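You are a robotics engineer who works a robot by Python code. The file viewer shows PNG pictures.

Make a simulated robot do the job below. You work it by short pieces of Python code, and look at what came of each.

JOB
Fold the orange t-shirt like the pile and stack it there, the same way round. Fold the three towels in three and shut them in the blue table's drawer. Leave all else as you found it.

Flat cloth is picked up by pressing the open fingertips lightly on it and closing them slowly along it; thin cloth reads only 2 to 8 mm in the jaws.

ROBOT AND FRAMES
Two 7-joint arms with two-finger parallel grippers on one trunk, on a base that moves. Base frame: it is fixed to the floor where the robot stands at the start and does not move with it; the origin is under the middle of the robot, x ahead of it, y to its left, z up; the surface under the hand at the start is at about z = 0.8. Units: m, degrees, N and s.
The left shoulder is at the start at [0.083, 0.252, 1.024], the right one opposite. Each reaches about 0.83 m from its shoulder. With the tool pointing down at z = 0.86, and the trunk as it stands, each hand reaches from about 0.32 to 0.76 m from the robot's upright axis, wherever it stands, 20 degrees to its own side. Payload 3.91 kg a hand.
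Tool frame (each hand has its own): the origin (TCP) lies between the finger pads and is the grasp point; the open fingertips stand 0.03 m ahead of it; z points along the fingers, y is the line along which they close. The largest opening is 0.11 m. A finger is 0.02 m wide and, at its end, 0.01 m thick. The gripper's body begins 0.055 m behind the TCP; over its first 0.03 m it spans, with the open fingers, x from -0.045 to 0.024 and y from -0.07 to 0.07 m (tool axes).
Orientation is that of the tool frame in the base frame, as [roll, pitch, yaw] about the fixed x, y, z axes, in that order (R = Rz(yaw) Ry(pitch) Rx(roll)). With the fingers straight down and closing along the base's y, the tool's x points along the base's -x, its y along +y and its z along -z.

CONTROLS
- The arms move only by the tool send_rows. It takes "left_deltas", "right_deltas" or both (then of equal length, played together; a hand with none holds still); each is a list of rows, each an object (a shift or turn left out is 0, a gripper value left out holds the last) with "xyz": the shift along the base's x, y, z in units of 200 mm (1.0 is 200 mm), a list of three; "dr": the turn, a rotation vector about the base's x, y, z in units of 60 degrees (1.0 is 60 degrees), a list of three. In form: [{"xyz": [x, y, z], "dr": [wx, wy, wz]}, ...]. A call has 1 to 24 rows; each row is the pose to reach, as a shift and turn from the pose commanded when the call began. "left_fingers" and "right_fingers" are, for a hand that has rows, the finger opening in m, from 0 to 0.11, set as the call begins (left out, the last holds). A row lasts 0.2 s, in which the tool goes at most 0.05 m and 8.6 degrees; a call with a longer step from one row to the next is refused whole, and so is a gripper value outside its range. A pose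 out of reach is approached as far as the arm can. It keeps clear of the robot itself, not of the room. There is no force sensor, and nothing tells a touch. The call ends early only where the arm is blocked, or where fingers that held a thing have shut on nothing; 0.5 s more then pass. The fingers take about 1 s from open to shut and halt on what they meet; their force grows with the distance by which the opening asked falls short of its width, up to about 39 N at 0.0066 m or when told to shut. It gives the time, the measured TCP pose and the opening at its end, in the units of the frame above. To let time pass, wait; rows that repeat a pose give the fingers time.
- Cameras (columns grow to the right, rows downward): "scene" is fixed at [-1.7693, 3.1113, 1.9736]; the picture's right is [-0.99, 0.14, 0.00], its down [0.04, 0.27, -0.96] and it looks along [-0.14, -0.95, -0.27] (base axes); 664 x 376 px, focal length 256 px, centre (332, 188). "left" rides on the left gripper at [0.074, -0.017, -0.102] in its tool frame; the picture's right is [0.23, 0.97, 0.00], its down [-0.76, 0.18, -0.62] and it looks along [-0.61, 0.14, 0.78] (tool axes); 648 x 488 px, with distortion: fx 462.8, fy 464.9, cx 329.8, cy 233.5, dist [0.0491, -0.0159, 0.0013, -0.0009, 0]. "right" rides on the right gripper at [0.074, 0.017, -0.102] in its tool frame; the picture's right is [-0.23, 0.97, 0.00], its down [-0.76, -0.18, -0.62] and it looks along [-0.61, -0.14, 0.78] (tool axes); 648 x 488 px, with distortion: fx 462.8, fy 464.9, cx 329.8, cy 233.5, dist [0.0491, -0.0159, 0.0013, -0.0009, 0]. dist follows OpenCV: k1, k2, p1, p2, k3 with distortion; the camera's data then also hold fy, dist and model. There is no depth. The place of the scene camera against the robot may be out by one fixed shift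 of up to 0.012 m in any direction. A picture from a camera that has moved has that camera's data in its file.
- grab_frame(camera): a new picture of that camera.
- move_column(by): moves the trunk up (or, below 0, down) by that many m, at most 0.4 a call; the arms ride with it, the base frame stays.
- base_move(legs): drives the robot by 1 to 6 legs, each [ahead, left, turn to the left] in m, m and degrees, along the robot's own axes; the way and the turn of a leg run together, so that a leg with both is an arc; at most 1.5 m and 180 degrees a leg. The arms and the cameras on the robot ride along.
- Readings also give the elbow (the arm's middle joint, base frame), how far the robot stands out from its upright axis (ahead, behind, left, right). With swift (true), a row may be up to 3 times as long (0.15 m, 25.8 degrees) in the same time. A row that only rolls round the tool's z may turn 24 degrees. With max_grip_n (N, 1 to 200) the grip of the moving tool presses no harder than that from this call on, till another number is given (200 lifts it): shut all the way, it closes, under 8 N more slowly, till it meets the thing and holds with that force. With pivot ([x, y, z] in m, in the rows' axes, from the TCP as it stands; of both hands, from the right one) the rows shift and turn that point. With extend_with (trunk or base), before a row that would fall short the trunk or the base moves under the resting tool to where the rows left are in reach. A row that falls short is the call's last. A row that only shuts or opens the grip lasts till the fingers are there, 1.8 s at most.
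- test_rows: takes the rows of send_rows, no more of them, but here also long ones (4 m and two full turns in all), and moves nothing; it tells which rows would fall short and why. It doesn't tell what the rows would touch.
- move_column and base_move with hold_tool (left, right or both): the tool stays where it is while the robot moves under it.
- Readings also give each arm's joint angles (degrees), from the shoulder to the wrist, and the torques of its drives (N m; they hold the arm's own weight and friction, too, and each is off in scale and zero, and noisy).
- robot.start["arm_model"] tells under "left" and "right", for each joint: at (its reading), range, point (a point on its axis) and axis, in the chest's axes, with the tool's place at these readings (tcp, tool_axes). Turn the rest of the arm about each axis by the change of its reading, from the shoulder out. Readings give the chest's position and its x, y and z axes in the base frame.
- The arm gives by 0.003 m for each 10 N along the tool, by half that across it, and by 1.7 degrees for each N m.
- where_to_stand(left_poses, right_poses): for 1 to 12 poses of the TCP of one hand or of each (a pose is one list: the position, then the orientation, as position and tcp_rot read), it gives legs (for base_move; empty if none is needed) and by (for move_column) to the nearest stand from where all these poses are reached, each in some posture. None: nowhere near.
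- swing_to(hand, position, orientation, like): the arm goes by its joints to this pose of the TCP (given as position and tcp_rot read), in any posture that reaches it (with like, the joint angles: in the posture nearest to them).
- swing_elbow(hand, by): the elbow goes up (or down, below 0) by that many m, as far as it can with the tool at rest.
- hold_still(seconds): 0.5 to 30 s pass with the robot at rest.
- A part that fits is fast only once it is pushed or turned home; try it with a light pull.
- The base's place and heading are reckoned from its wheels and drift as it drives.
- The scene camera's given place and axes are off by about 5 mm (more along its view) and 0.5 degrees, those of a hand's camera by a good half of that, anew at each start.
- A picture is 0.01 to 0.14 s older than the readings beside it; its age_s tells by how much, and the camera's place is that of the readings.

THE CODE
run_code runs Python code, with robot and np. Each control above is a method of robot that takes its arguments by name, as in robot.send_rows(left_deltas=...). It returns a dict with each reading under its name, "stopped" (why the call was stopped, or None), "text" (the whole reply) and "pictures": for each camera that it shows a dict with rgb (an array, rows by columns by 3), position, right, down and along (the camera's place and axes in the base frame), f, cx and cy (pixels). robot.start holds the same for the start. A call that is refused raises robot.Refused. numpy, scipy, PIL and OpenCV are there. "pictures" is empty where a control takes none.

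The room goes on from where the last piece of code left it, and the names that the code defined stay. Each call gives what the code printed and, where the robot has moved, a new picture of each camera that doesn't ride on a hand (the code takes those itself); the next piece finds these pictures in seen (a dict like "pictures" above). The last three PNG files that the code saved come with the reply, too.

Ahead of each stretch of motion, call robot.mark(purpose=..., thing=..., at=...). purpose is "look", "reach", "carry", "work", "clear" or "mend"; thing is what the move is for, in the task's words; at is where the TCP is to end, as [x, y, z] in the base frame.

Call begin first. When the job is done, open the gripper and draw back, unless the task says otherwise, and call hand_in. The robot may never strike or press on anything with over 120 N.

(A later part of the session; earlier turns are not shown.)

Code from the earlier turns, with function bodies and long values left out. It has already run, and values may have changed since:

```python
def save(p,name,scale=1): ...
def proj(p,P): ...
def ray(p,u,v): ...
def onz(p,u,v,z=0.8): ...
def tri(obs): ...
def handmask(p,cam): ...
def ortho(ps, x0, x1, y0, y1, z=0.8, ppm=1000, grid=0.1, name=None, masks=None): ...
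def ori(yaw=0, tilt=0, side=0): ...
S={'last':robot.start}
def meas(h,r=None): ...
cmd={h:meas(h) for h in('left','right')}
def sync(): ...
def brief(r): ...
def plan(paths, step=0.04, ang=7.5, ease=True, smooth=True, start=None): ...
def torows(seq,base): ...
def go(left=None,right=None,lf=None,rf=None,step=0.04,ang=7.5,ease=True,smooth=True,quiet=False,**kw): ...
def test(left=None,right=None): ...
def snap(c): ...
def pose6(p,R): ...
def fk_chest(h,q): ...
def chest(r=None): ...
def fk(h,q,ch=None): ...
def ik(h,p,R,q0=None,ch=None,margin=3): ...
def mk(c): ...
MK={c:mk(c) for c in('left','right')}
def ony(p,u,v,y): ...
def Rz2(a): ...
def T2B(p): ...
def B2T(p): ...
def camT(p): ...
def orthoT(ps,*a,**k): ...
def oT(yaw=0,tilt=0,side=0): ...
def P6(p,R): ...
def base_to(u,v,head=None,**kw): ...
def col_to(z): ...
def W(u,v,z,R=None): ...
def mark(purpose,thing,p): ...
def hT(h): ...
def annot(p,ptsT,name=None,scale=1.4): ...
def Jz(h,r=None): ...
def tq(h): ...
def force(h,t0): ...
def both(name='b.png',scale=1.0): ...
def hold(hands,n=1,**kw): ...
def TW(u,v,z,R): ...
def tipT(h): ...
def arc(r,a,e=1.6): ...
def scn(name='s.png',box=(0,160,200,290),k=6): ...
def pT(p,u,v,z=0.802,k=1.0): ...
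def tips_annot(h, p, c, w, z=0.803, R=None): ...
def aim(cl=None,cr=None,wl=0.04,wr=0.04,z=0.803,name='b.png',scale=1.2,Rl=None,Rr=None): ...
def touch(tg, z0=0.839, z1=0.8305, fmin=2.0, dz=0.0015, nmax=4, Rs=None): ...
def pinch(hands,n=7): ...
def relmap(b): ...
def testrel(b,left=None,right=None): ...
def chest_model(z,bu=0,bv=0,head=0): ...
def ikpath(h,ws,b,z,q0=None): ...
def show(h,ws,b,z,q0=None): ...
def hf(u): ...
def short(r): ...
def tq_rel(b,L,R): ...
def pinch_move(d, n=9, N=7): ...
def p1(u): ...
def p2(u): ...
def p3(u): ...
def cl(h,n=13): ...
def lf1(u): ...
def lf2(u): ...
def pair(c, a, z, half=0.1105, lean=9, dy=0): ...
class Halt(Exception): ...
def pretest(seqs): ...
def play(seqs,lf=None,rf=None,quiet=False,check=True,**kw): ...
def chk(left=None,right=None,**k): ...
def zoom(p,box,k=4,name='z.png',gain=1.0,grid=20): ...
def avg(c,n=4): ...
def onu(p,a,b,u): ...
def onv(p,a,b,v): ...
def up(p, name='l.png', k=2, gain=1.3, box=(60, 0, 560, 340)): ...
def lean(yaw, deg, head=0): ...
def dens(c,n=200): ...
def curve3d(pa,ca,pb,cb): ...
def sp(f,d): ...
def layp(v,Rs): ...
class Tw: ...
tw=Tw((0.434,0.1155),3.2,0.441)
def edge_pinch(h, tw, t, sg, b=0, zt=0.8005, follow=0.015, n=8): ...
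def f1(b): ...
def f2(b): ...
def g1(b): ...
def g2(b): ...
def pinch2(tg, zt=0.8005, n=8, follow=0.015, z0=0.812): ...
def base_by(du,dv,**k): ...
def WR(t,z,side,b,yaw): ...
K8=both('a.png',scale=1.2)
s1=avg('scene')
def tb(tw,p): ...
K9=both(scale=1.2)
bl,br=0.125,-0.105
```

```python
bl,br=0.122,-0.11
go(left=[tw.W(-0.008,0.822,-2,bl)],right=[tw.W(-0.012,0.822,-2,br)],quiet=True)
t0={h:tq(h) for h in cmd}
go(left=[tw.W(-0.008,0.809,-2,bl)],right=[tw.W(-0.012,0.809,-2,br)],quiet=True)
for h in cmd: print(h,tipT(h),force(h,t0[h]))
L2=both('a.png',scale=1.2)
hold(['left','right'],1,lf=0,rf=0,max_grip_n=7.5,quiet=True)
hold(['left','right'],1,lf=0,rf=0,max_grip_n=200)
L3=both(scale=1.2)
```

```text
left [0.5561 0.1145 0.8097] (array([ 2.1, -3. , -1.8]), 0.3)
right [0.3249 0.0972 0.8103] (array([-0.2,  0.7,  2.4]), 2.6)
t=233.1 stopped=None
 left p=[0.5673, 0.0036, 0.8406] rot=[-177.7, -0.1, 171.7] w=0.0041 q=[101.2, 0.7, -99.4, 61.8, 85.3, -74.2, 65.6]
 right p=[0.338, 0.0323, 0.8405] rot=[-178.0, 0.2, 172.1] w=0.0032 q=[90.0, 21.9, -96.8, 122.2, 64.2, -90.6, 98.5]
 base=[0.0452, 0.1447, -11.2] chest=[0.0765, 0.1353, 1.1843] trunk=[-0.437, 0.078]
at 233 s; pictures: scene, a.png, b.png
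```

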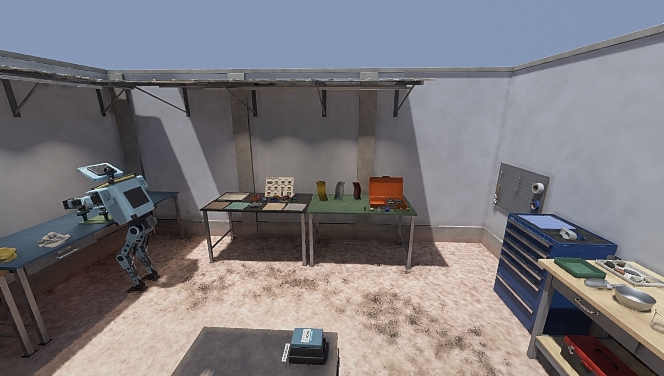

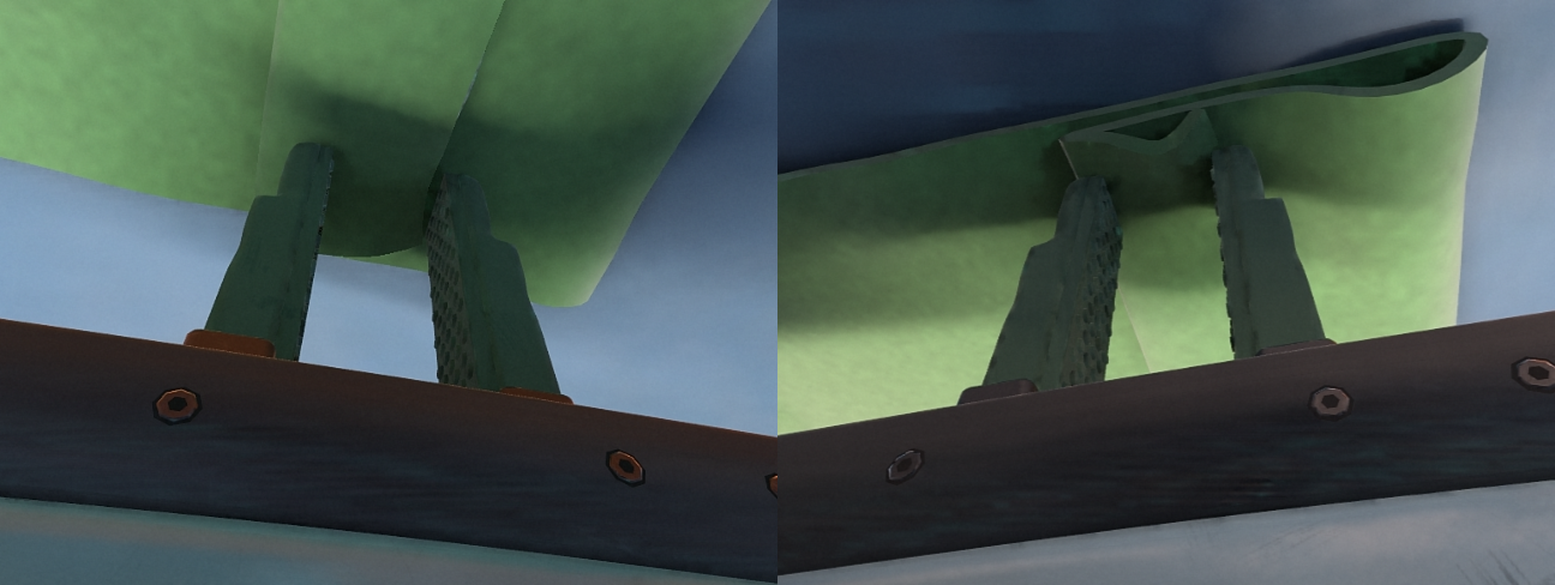

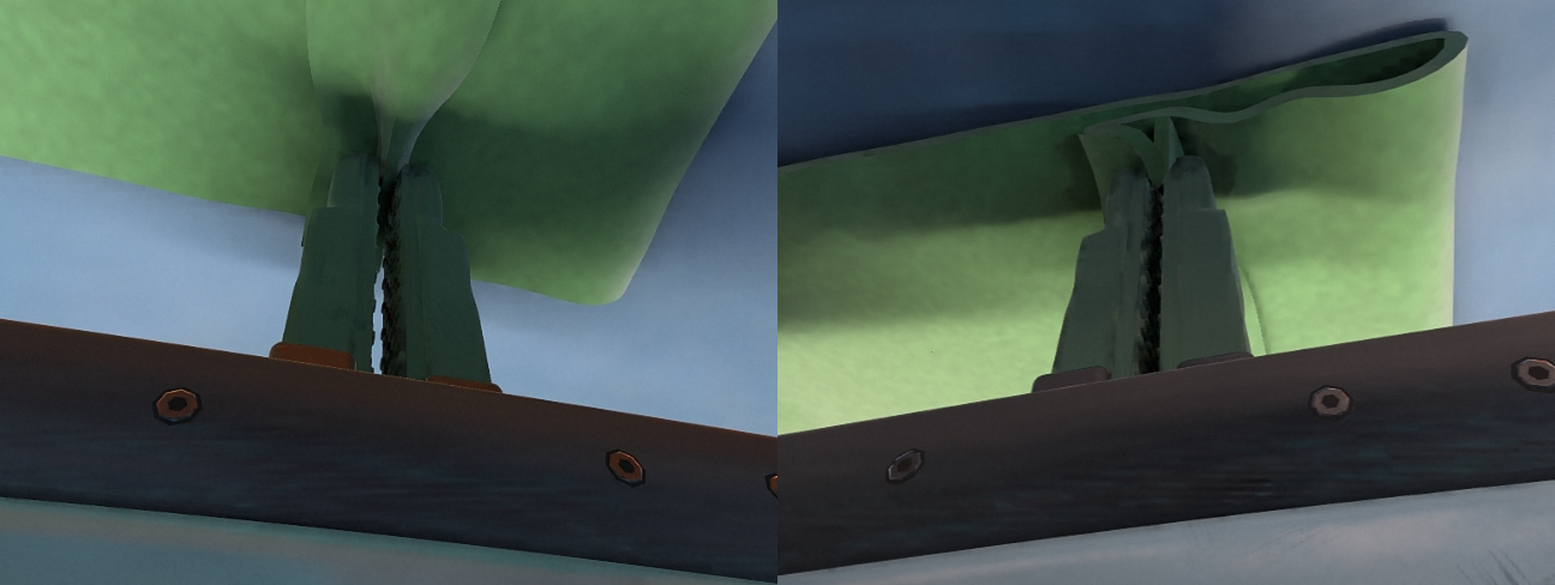

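```python
bl,br=0.122,-0.113
def both_t(pts): return dict(left=[tw.W(t,z,s,bl) for t,z,s in pts],right=[tw.W(t,z,s,br) for t,z,s in pts])
go(**both_t([(0.0,0.835,-2),(0.045,0.885,-2),(0.108,0.897,-2)]),step=0.03,quiet=True)
go(**both_t([(0.065,0.888,4),(0.018,0.855,12),(-0.006,0.815,15)]),step=0.022,quiet=True)
L4=both('a.png',scale=1.2)
print('fold near',tb(tw,pT(L4['right'],648,0,0.808)))
```

```text
fold near [ 0.11  -0.127]
at 237 s; pictures: scene, a.png
```

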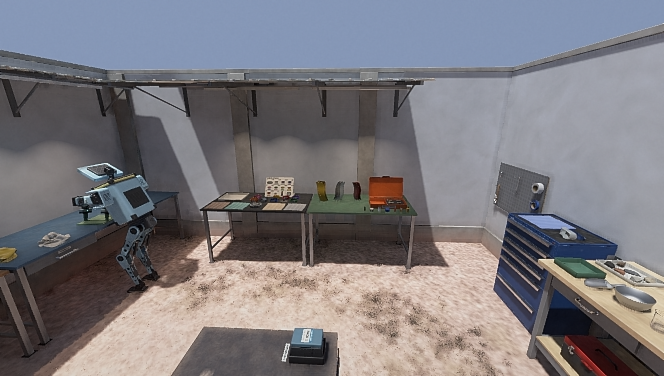

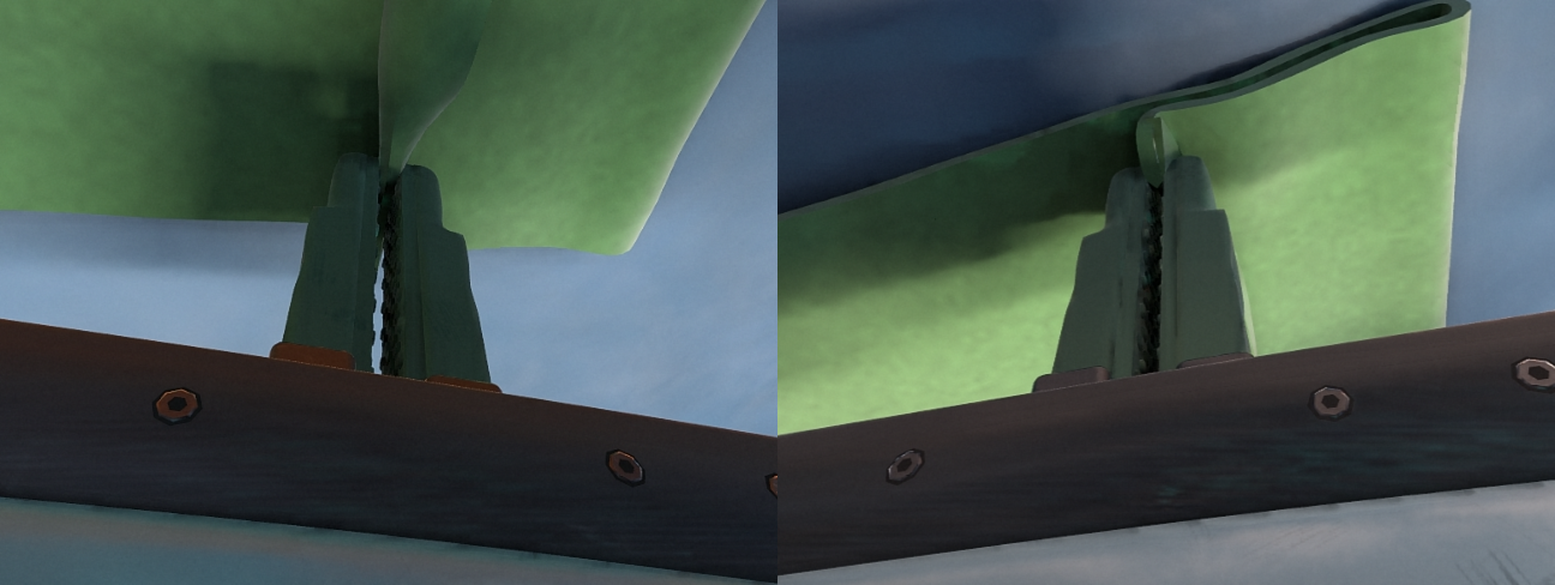

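```python
fn=tb(tw,pT(L4['right'],1468-777.6,14,0.807,1.2)); ff=tb(tw,pT(L4['left'],630,250,0.807,1.2)); print(fn,ff)
j=-0.006-max(0,min(0.02,(fn[0]+ff[0])-2*0.08)); print(j)
go(**both_t([(j,0.8125,8)]),step=0.02,quiet=True)
mark('clear','green towel',[*tw.p(-0.08),0.86])
seq=both_t([(j-0.011,0.812,5),(j-0.024,0.8115,2),(j-0.038,0.8115,0),(j-0.052,0.813,0),(j-0.066,0.82,0),(j-0.074,0.84,0)])
play(seq,lf=0.028,rf=0.028,quiet=True)
L5=both(scale=1.2)
```

```text
[ 0.085 -0.131] [0.094 0.143]
-0.024999999999999988
Traceback (most recent call last):
  File "code86", line 7, in <module>
    play(seq,lf=0.028,rf=0.028,quiet=True)
    ~~~~^^^^^^^^^^^^^^^^^^^^^^^^^^^^^^^^^^
  File "code47", line 10, in play
    if t: raise Halt('not moved: '+t)
          ^^^^^^^^^^^^^^^^^^^^^^^^^^^
Halt: not moved: left hand would fall short: row 5, 6 (row 5: the arm would meet the robot's body; short by 0.008 m and 0.0 degrees; the last pose is in reach with the trunk moved by -0.05 m; with extend_with the robot looks for a place from which the rows are in reach)
at 238 s; pictures: scene
```

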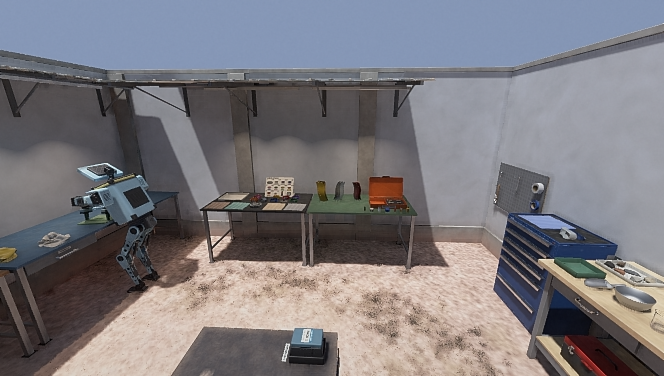

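```python
seq=both_t([(j-0.011,0.812,4),(j-0.024,0.8115,0),(j-0.037,0.8125,-3),(j-0.05,0.815,-6),(j-0.06,0.825,-8),(j-0.064,0.845,-9)])
play(seq,lf=0.028,rf=0.028,quiet=True)
L5=both(scale=1.2)
```

```text
at 240 s; pictures: scene, b.png
```

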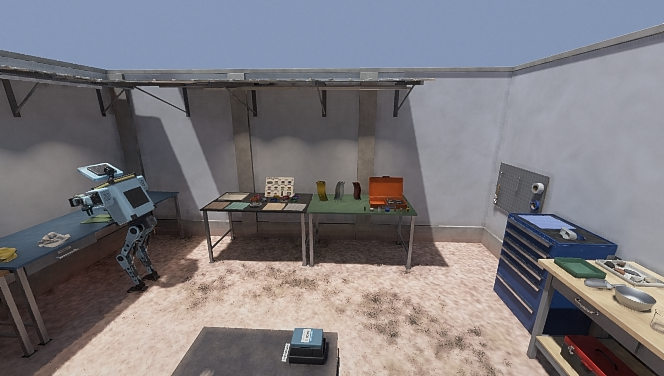

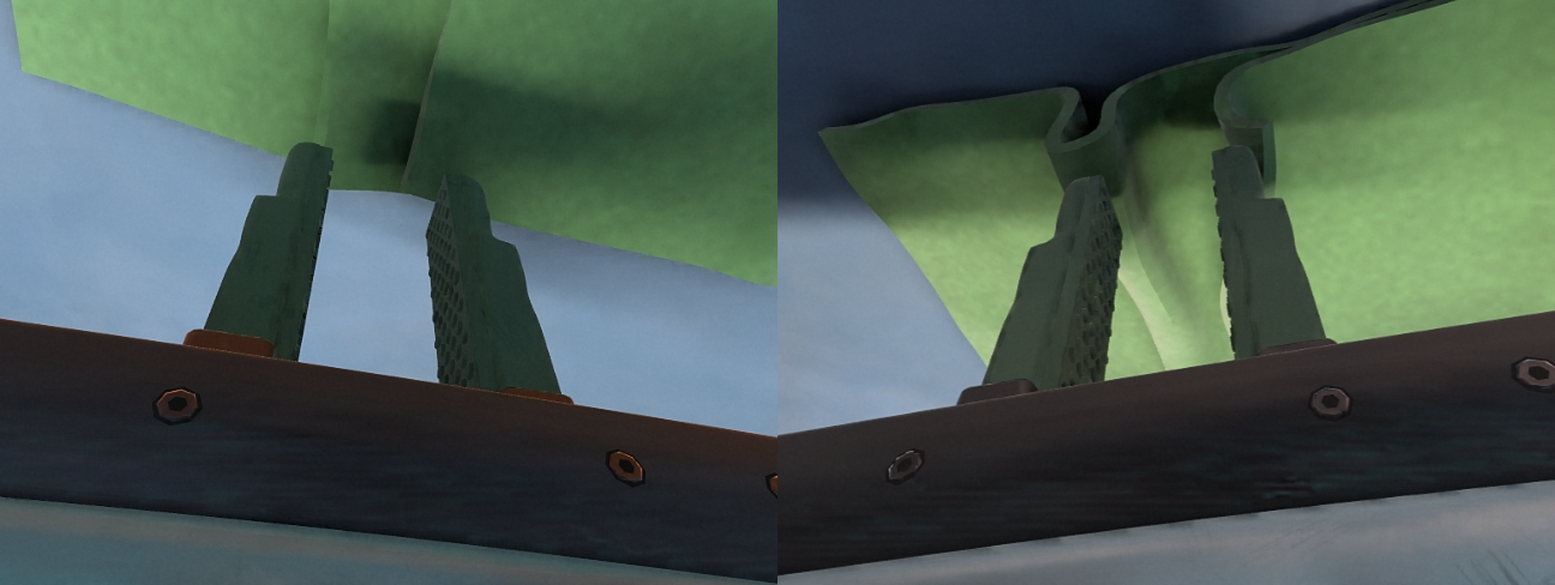

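```python
go(left=[W(0.53,0.06,0.97,oT(3,-6))],right=[W(0.335,0.03,0.97,oT(3,-7))],quiet=True)
L6=both(scale=1.2)
orthoT([L6['left'],L6['right']],0.22,0.72,-0.25,0.3,z=0.807,ppm=1800,grid=0.05,name='o.png',masks=[MK['left'],MK['right']]);
```

```text
at 241 s; pictures: scene, b.png, o.png
```

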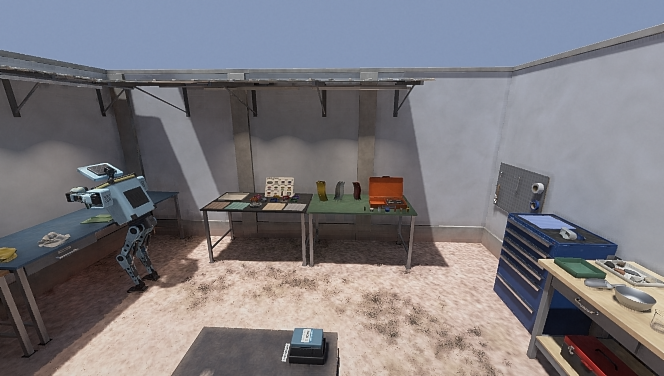

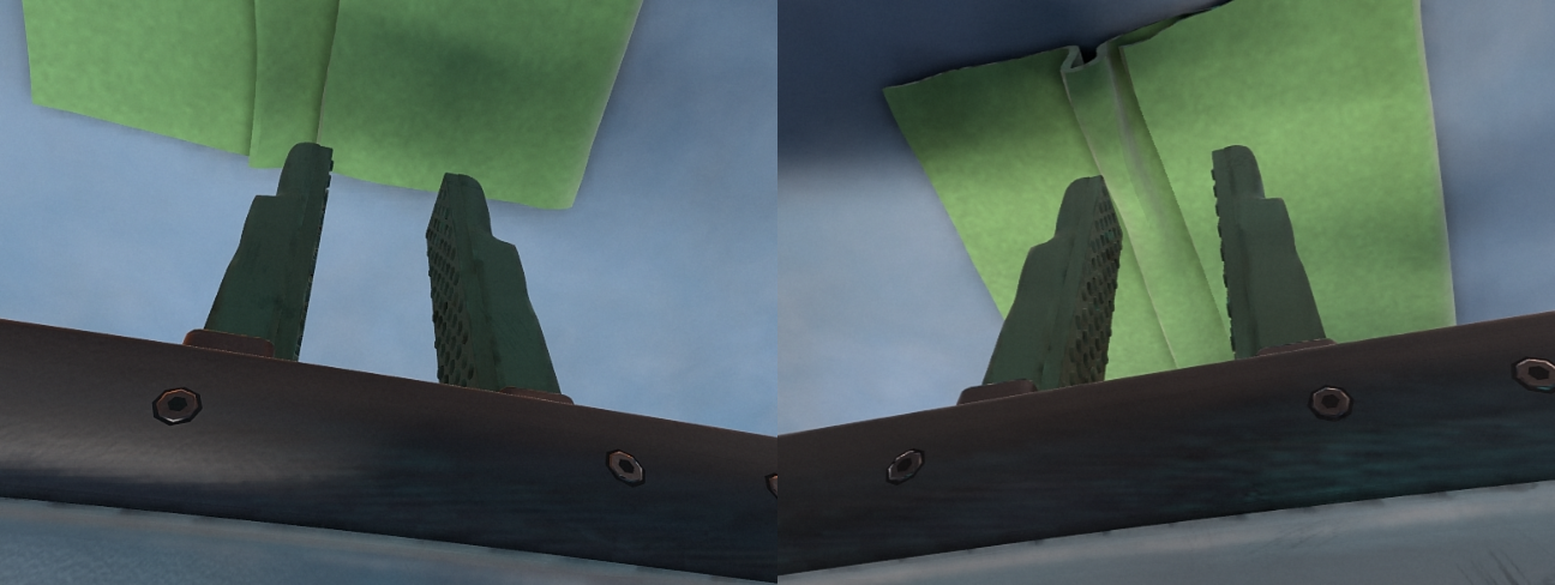

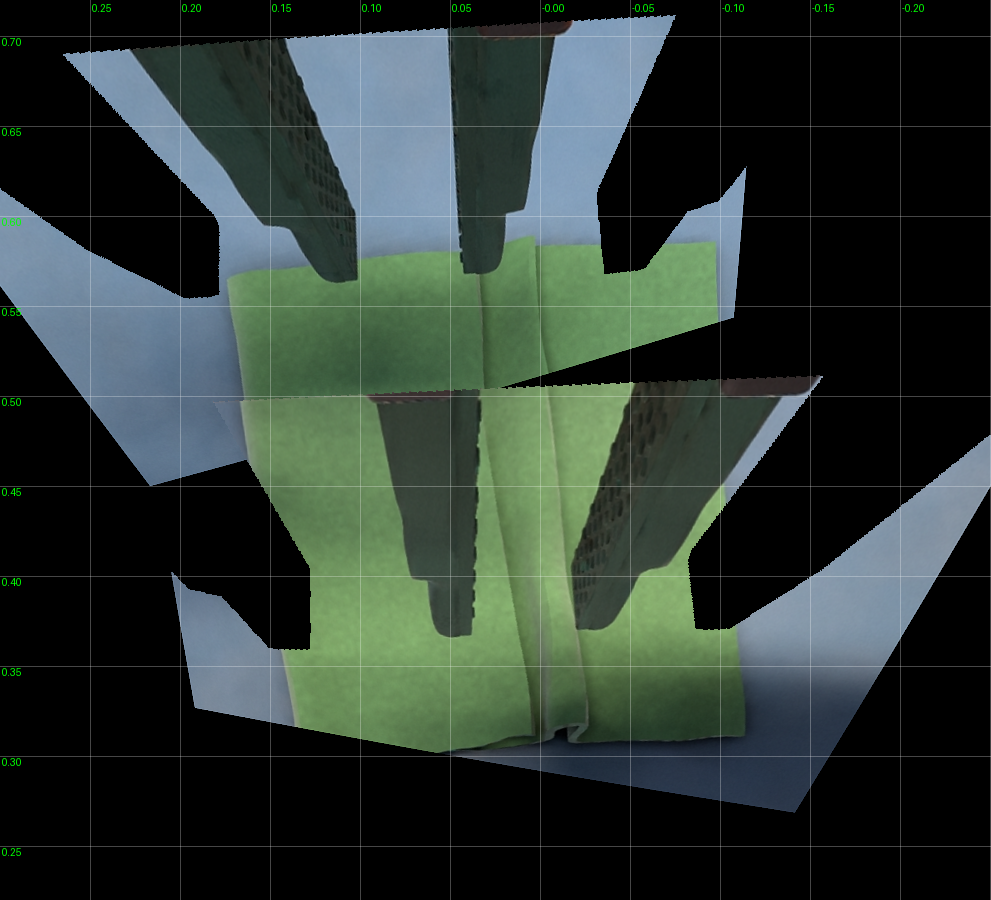

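```python
mark('reach','both right corners of the green towel',[0.45,-0.09,0.832])
tw2=Tw((0.436,0.154),7.5,0.441)
def g1(b): return [tw2.W(-0.262,0.84,3,b),tw2.W(-0.215,0.895,-3,b)]
def g2(b): return [tw2.W(-0.10,0.895,-3,b),tw2.W(-0.06,0.86,-10,b),tw2.W(-0.043,0.824,-15,b),tw2.W(-0.005,0.84,-5,b)]
for bb in[(0.035,-0.04,0),(0.04,-0.05,0)]:
    tq_rel(bb,g1(0.116),g1(-0.116)); tq_rel((bb[0]-0.015,bb[1]+0.115,0),g2(0.116),g2(-0.116))
base_to(0.038,-0.045)
gl=[0.566,-0.086]; gr=[0.332,-0.101]
go(left=[TW(*gl,0.845,oT(3,0,4))],right=[TW(*gr,0.845,oT(3,0,4))],lf=0.028,rf=0.028,quiet=True)
M1=aim(gl,gr,0.028,0.028)
```

```text
(0.035, -0.04, 0) every row is in reach
(0.020000000000000004, 0.07500000000000001, 0) every row is in reach
(0.04, -0.05, 0) every row is in reach
(0.025, 0.065, 0) every row is in reach
base T [ 0.034 -0.046  0.   ] -11.5 None
at 245 s; pictures: scene, b.png
```

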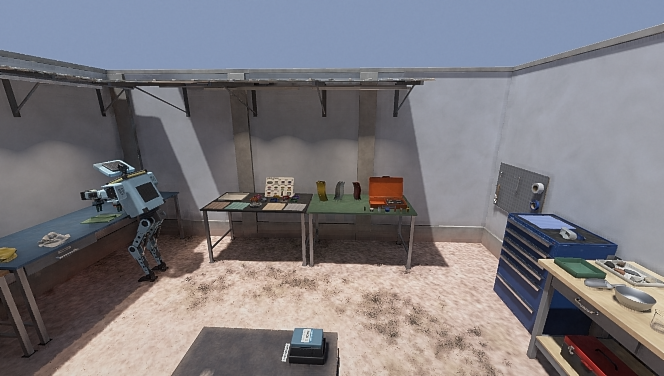

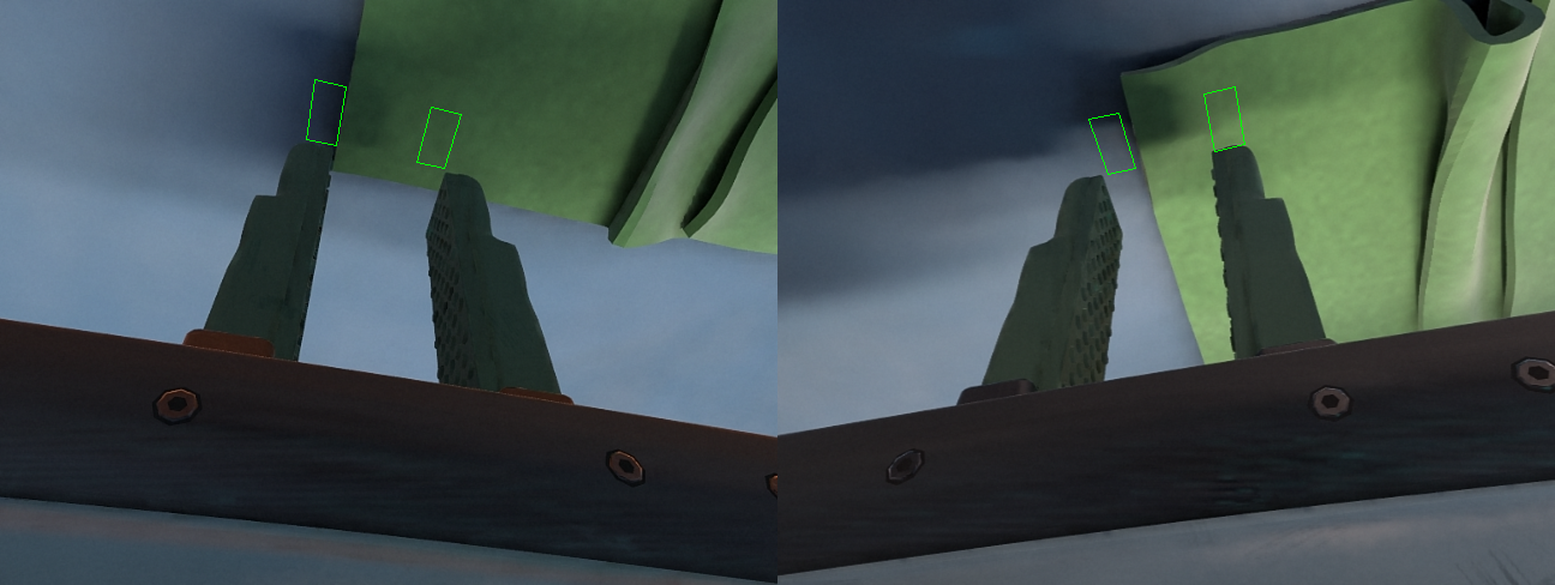

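```python
ok=pinch2({'left':([0.563,-0.0845],3,-1),'right':([0.331,-0.098],3,-1)},follow=0.010,n=6)
M2=both('a.png',scale=1.2)
mark('work','fold the green towel in three',[*tw2.p(-0.043),0.85])
if ok:
    tw=tw2; bl,br=0.116,-0.117
    go(**both_t([(-0.258,0.82,4),(-0.26,0.845,3),(-0.212,0.897,-3)]),step=0.025,quiet=True)
    M3=both(scale=1.2)
```

```text
left lag 0.0011 (array([0.5, 0.7, 1.4]), 1.3)
right lag 0.0019 (array([0.6, 3.8, 4.3]), 6.4)
w [0.0003, 0.0029]
at 250 s; pictures: scene, a.png
```

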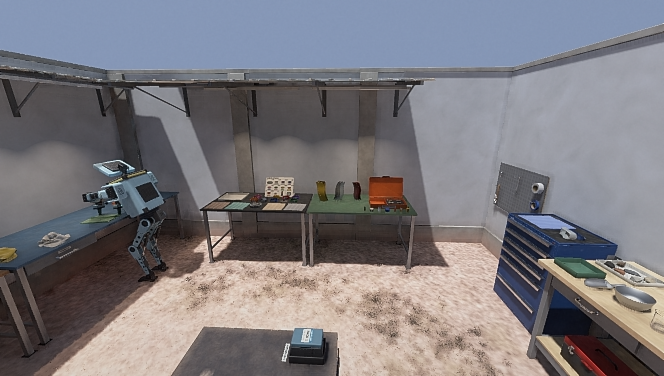

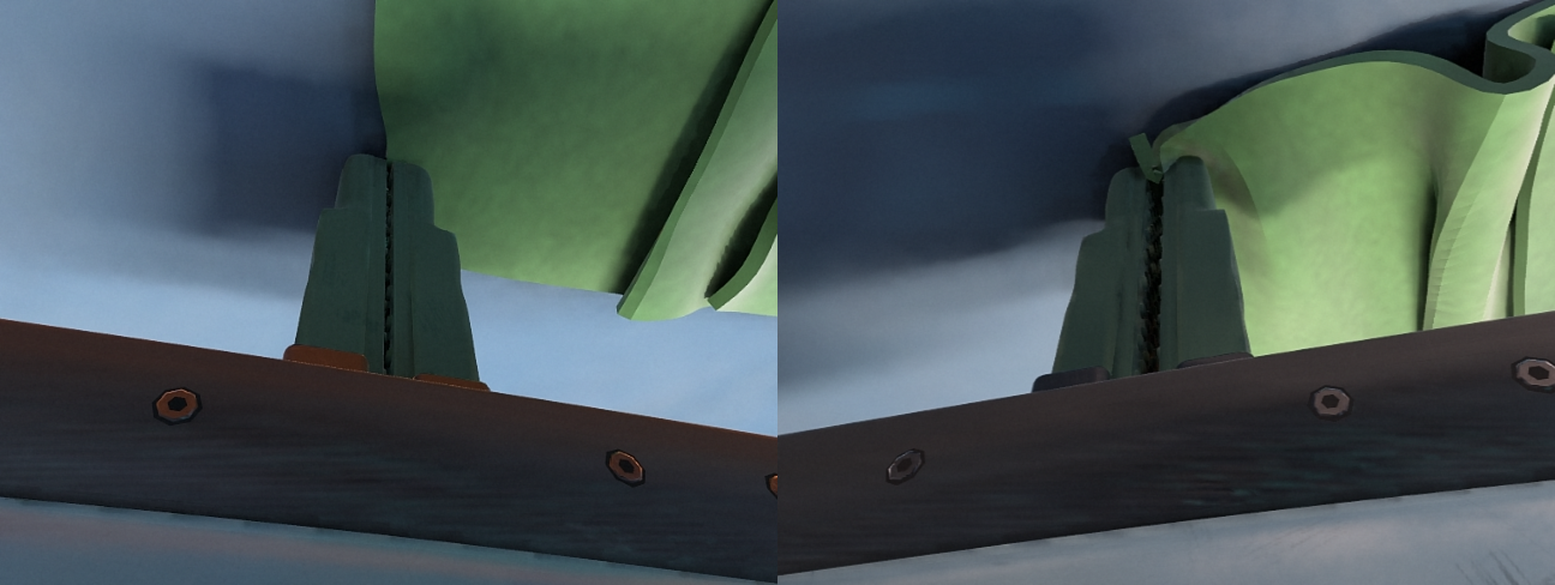

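```python
mark('mend','far corner of the green towel',[0.563,-0.06,0.832])
print(tipT('left'))
go(left=[TW(0.563,-0.076,0.816,oT(3,0,4)),TW(0.563,-0.061,0.818,oT(3,0,2))],lf=0.032,quiet=True,step=0.015)
M2b=aim([0.563,-0.061],None,0.032)
```

```text
[ 0.562  -0.0744  0.8013]
at 251 s; pictures: scene, b.png
```

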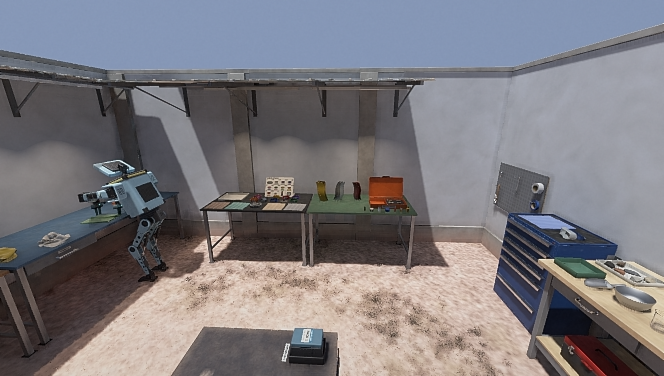

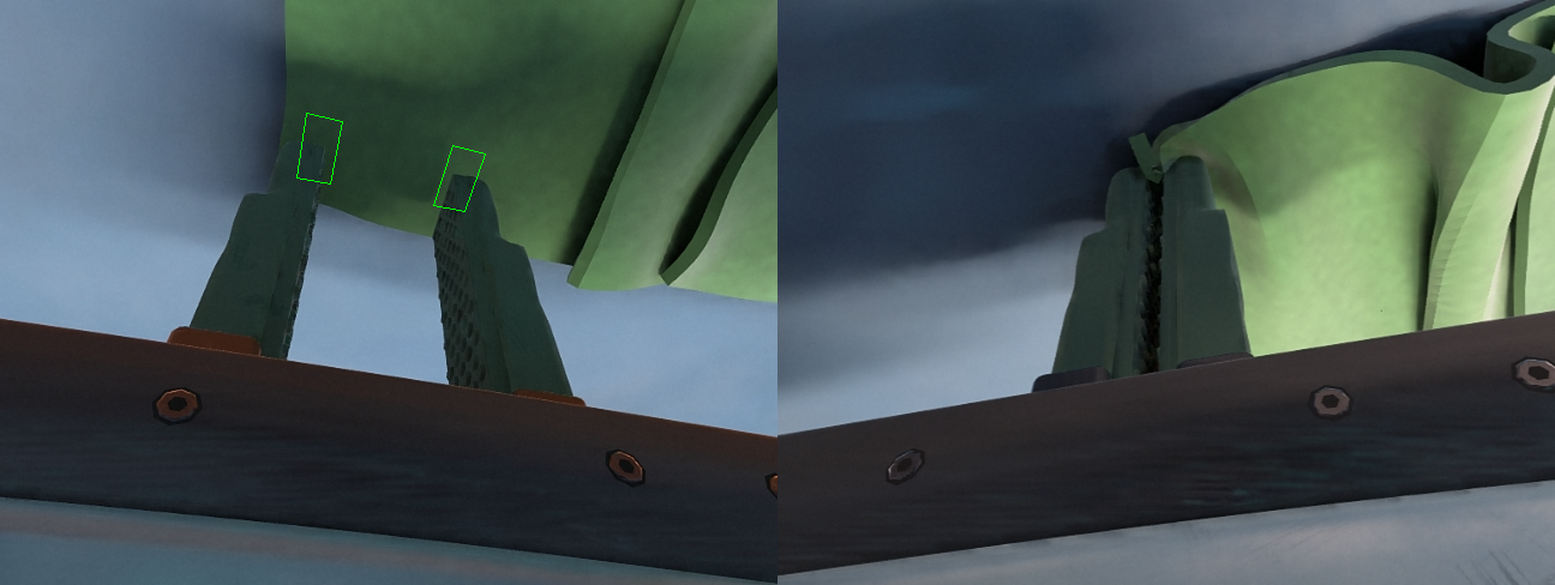

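```python
def pinch_on(tg,zt=0.8005,n=6,follow=0.010,z0=0.812,ln=0):
    # both fingertips on the cloth; tg: {hand:(centre,yaw,sg)}
    def w(h,z,f=0):
        c,yaw,sg=tg[h]; l=np.array([-np.sin(np.radians(yaw)),np.cos(np.radians(yaw))])
        return TW(*(np.array(c)-sg*l*follow*f),z,oT(yaw,0,-sg*ln))
    go(**{h:[w(h,z0)] for h in tg},quiet=True,step=0.03)
    t0={h:tq(h) for h in tg}; go(**{h:[w(h,zt)] for h in tg},quiet=True)
    for h in tg: print(h,'lag %.4f'%(meas(h)[0][2]-cmd[h][0][2]),force(h,t0[h]))
    f=dict(lf=0 if 'left' in tg else None,rf=0 if 'right' in tg else None)
    play({h:[w(h,zt,(i+1)/n) for i in range(n)] for h in tg},max_grip_n=7.5,quiet=True,**f)
    hold(list(tg),1,max_grip_n=200,quiet=True,**f); ws=[S['last'][h+'_grip_width'] for h in tg]; print('w',ws); return min(ws)>0.002
ok=pinch_on({'left':([0.561,-0.0725],3,-1)},zt=0.8,follow=0.008)
M2=both('a.png',scale=1.2)
mark('work','fold the green towel in three',[*tw2.p(-0.043),0.85])
if ok:
    tw=tw2; bl,br=0.115,-0.117
    go(**both_t([(-0.252,0.82,3),(-0.257,0.845,3),(-0.21,0.897,-3)]),step=0.025,quiet=True)
    M3=both(scale=1.2)
```

```text
left lag 0.0016 (array([ 0.9, -0. ,  2.5]), 2.9)
w [0.0035]
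at 257 s; pictures: scene, a.png, b.png
```

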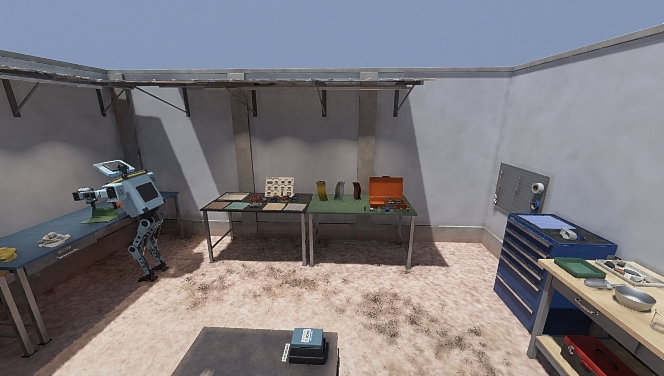

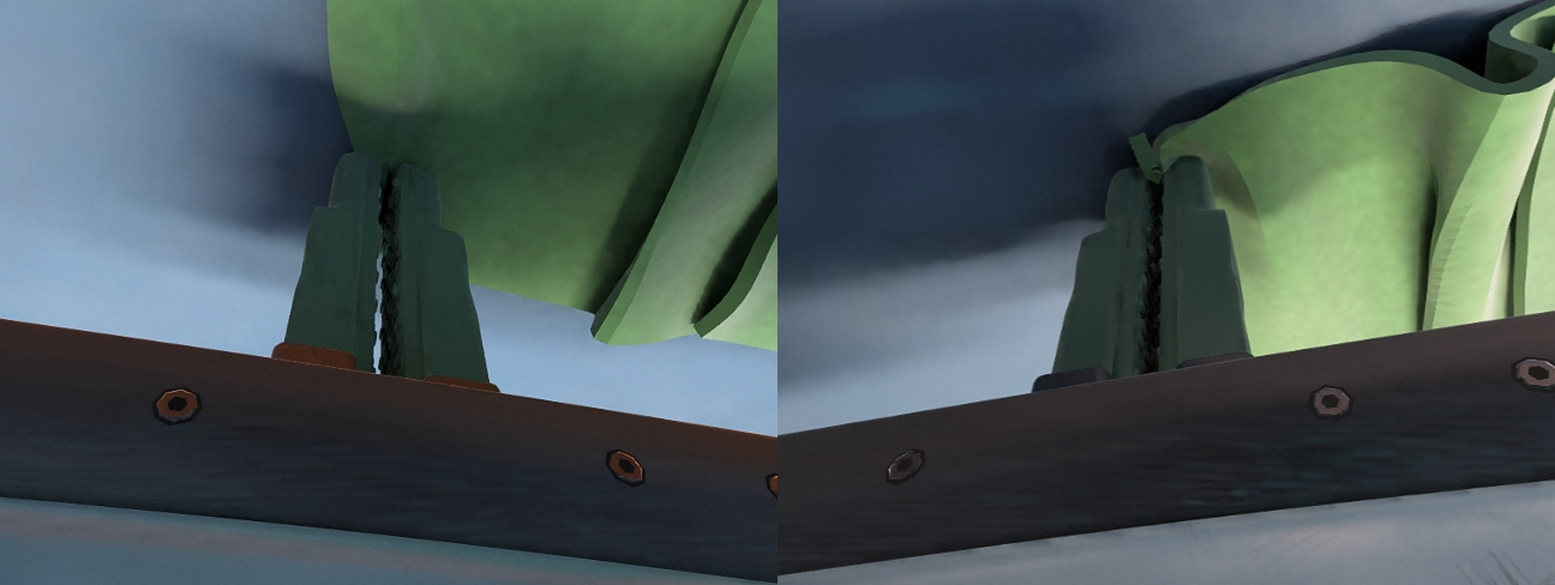

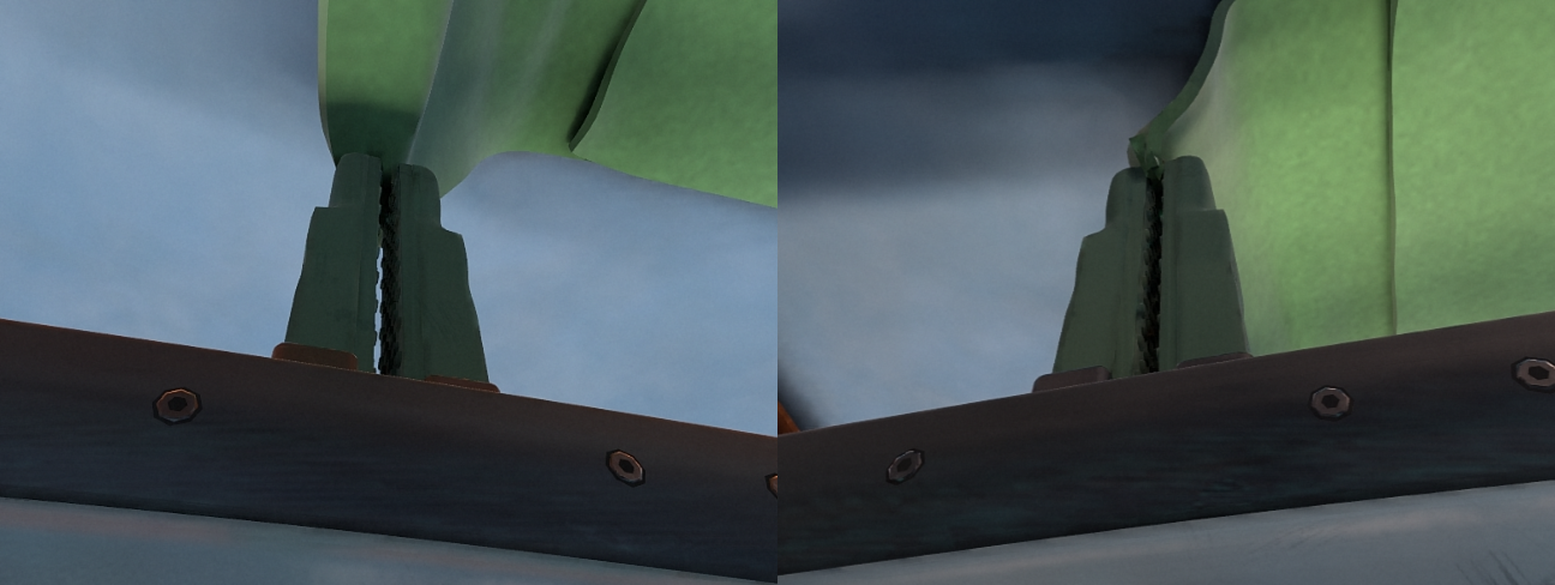

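```python
e1=tb(tw,pT(M3['left'],578,142,0.806,1.2)); e2=tb(tw,pT(M3['right'],1393-777.6,100,0.806,1.2)); print('flap 1 edge',e1,e2)
base_by(-0.014,0.105)
print(tb(tw,tipT('left')),tb(tw,tipT('right')))
dl=(e1[0]+0.136); dr=(e2[0]+0.132); print(dl,dr)
dl=float(np.clip(dl,-0.02,0.01)); dr=float(np.clip(dr,-0.02,0.01))
go(left=[tw.W(-0.075+dl,0.862,-10,bl),tw.W(-0.056+dl,0.825,-16,bl)],right=[tw.W(-0.066+dr,0.862,-10,br),tw.W(-0.044+dr,0.825,-16,br)],step=0.02,quiet=True)
M4=both(scale=1.2)
```

```text
flap 1 edge [-0.132  0.123] [-0.131 -0.09 ]
base T [0.019 0.055 0.   ] -11.6 None
[-0.102  0.115] [-0.103 -0.116]
0.0040000000000000036 0.0010000000000000009
at 260 s; pictures: scene, b.png
```

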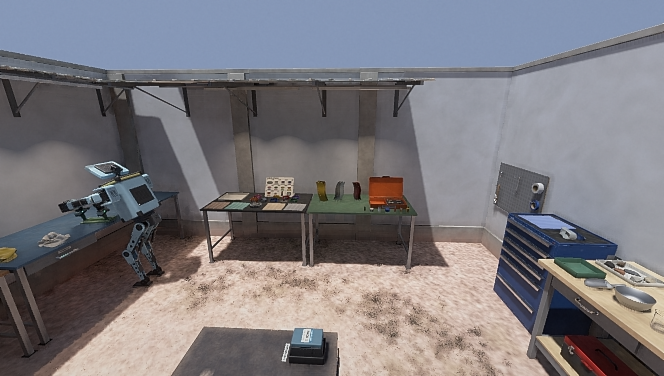

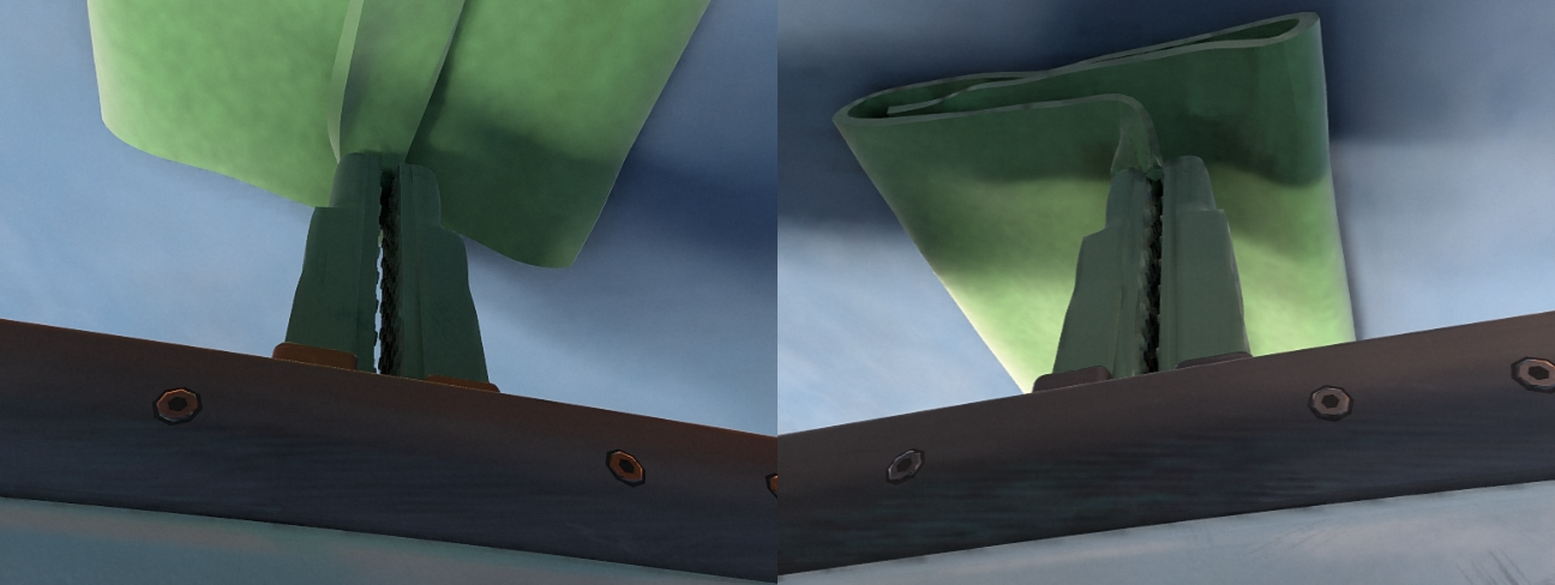

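```python
print(tb(tw,pT(M4['right'],835-777.6,120,0.809,1.2)),tb(tw,pT(M4['right'],1318-777.6,22,0.807,1.2)),tb(tw,pT(M4['left'],103,120,0.809,1.2)),tb(tw,pT(M4['left'],575,262,0.807,1.2)))
Lw=[tw.W(-0.045,0.829,-36,bl)]; Rw=[tw.W(-0.038,0.829,-36,br)]
go(left=Lw,right=Rw,ang=8,quiet=True)
mark('clear','green towel',[*tw.p(0.02),0.95])
go(left=[tw.W(-0.035,0.829,-32,bl),tw.W(-0.005,0.83,-20,bl),tw.W(0.02,0.85,-10,bl)],right=[tw.W(-0.028,0.829,-32,br),tw.W(0.0,0.83,-20,br),tw.W(0.022,0.85,-10,br)],lf=0.022,rf=0.022,step=0.016,ang=6,quiet=True)
M5=both(scale=1.2)
```

```text
[-0.163 -0.142] [-0.005 -0.149] [-0.154  0.135] [0.004 0.128]
at 264 s; pictures: scene, b.png
```

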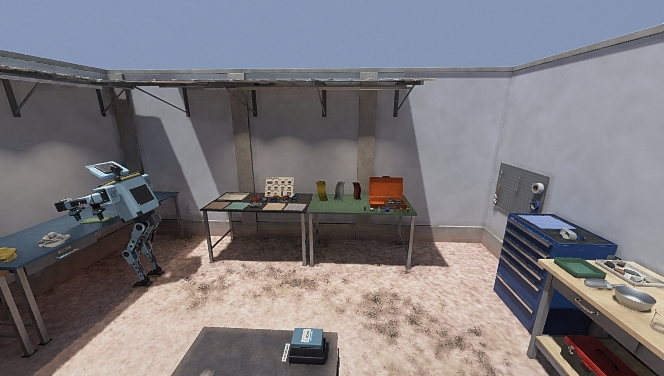

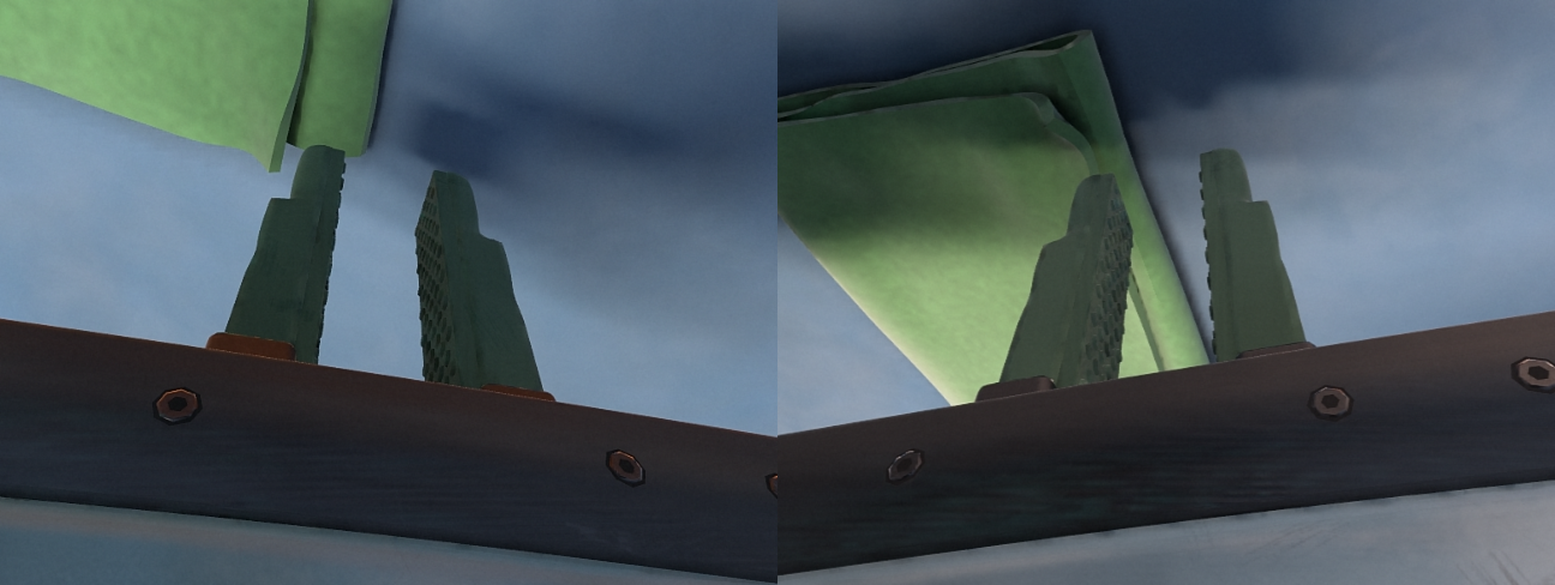

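```python
mark('reach','corner of the grey towel',[0.43,0.55,1.1])
go(left=[W(0.53,0.22,0.98,oT(-15)),W(0.46,0.33,1.14,oT(-70))],right=[W(0.31,0.12,0.96,oT(10)),W(0.42,-0.12,1.14,oT(75))],lf=0.11,rf=0.11,step=0.045,ang=12,swift=True,quiet=True)
N0=both('a.png',scale=1.2)
base_to(0.0,0.53)
N1={c:avg(c) for c in cmd}; both(scale=1.2)
orthoT([N1['right'],N1['left']],0.2,0.8,0.3,0.95,z=0.815,ppm=1700,grid=0.05,name='o.png',masks=[MK['right'],MK['left']]);
```

```text
base T [0.003 0.536 0.   ] -11.4 None
at 271 s; pictures: scene, a.png, b.png, o.png
```

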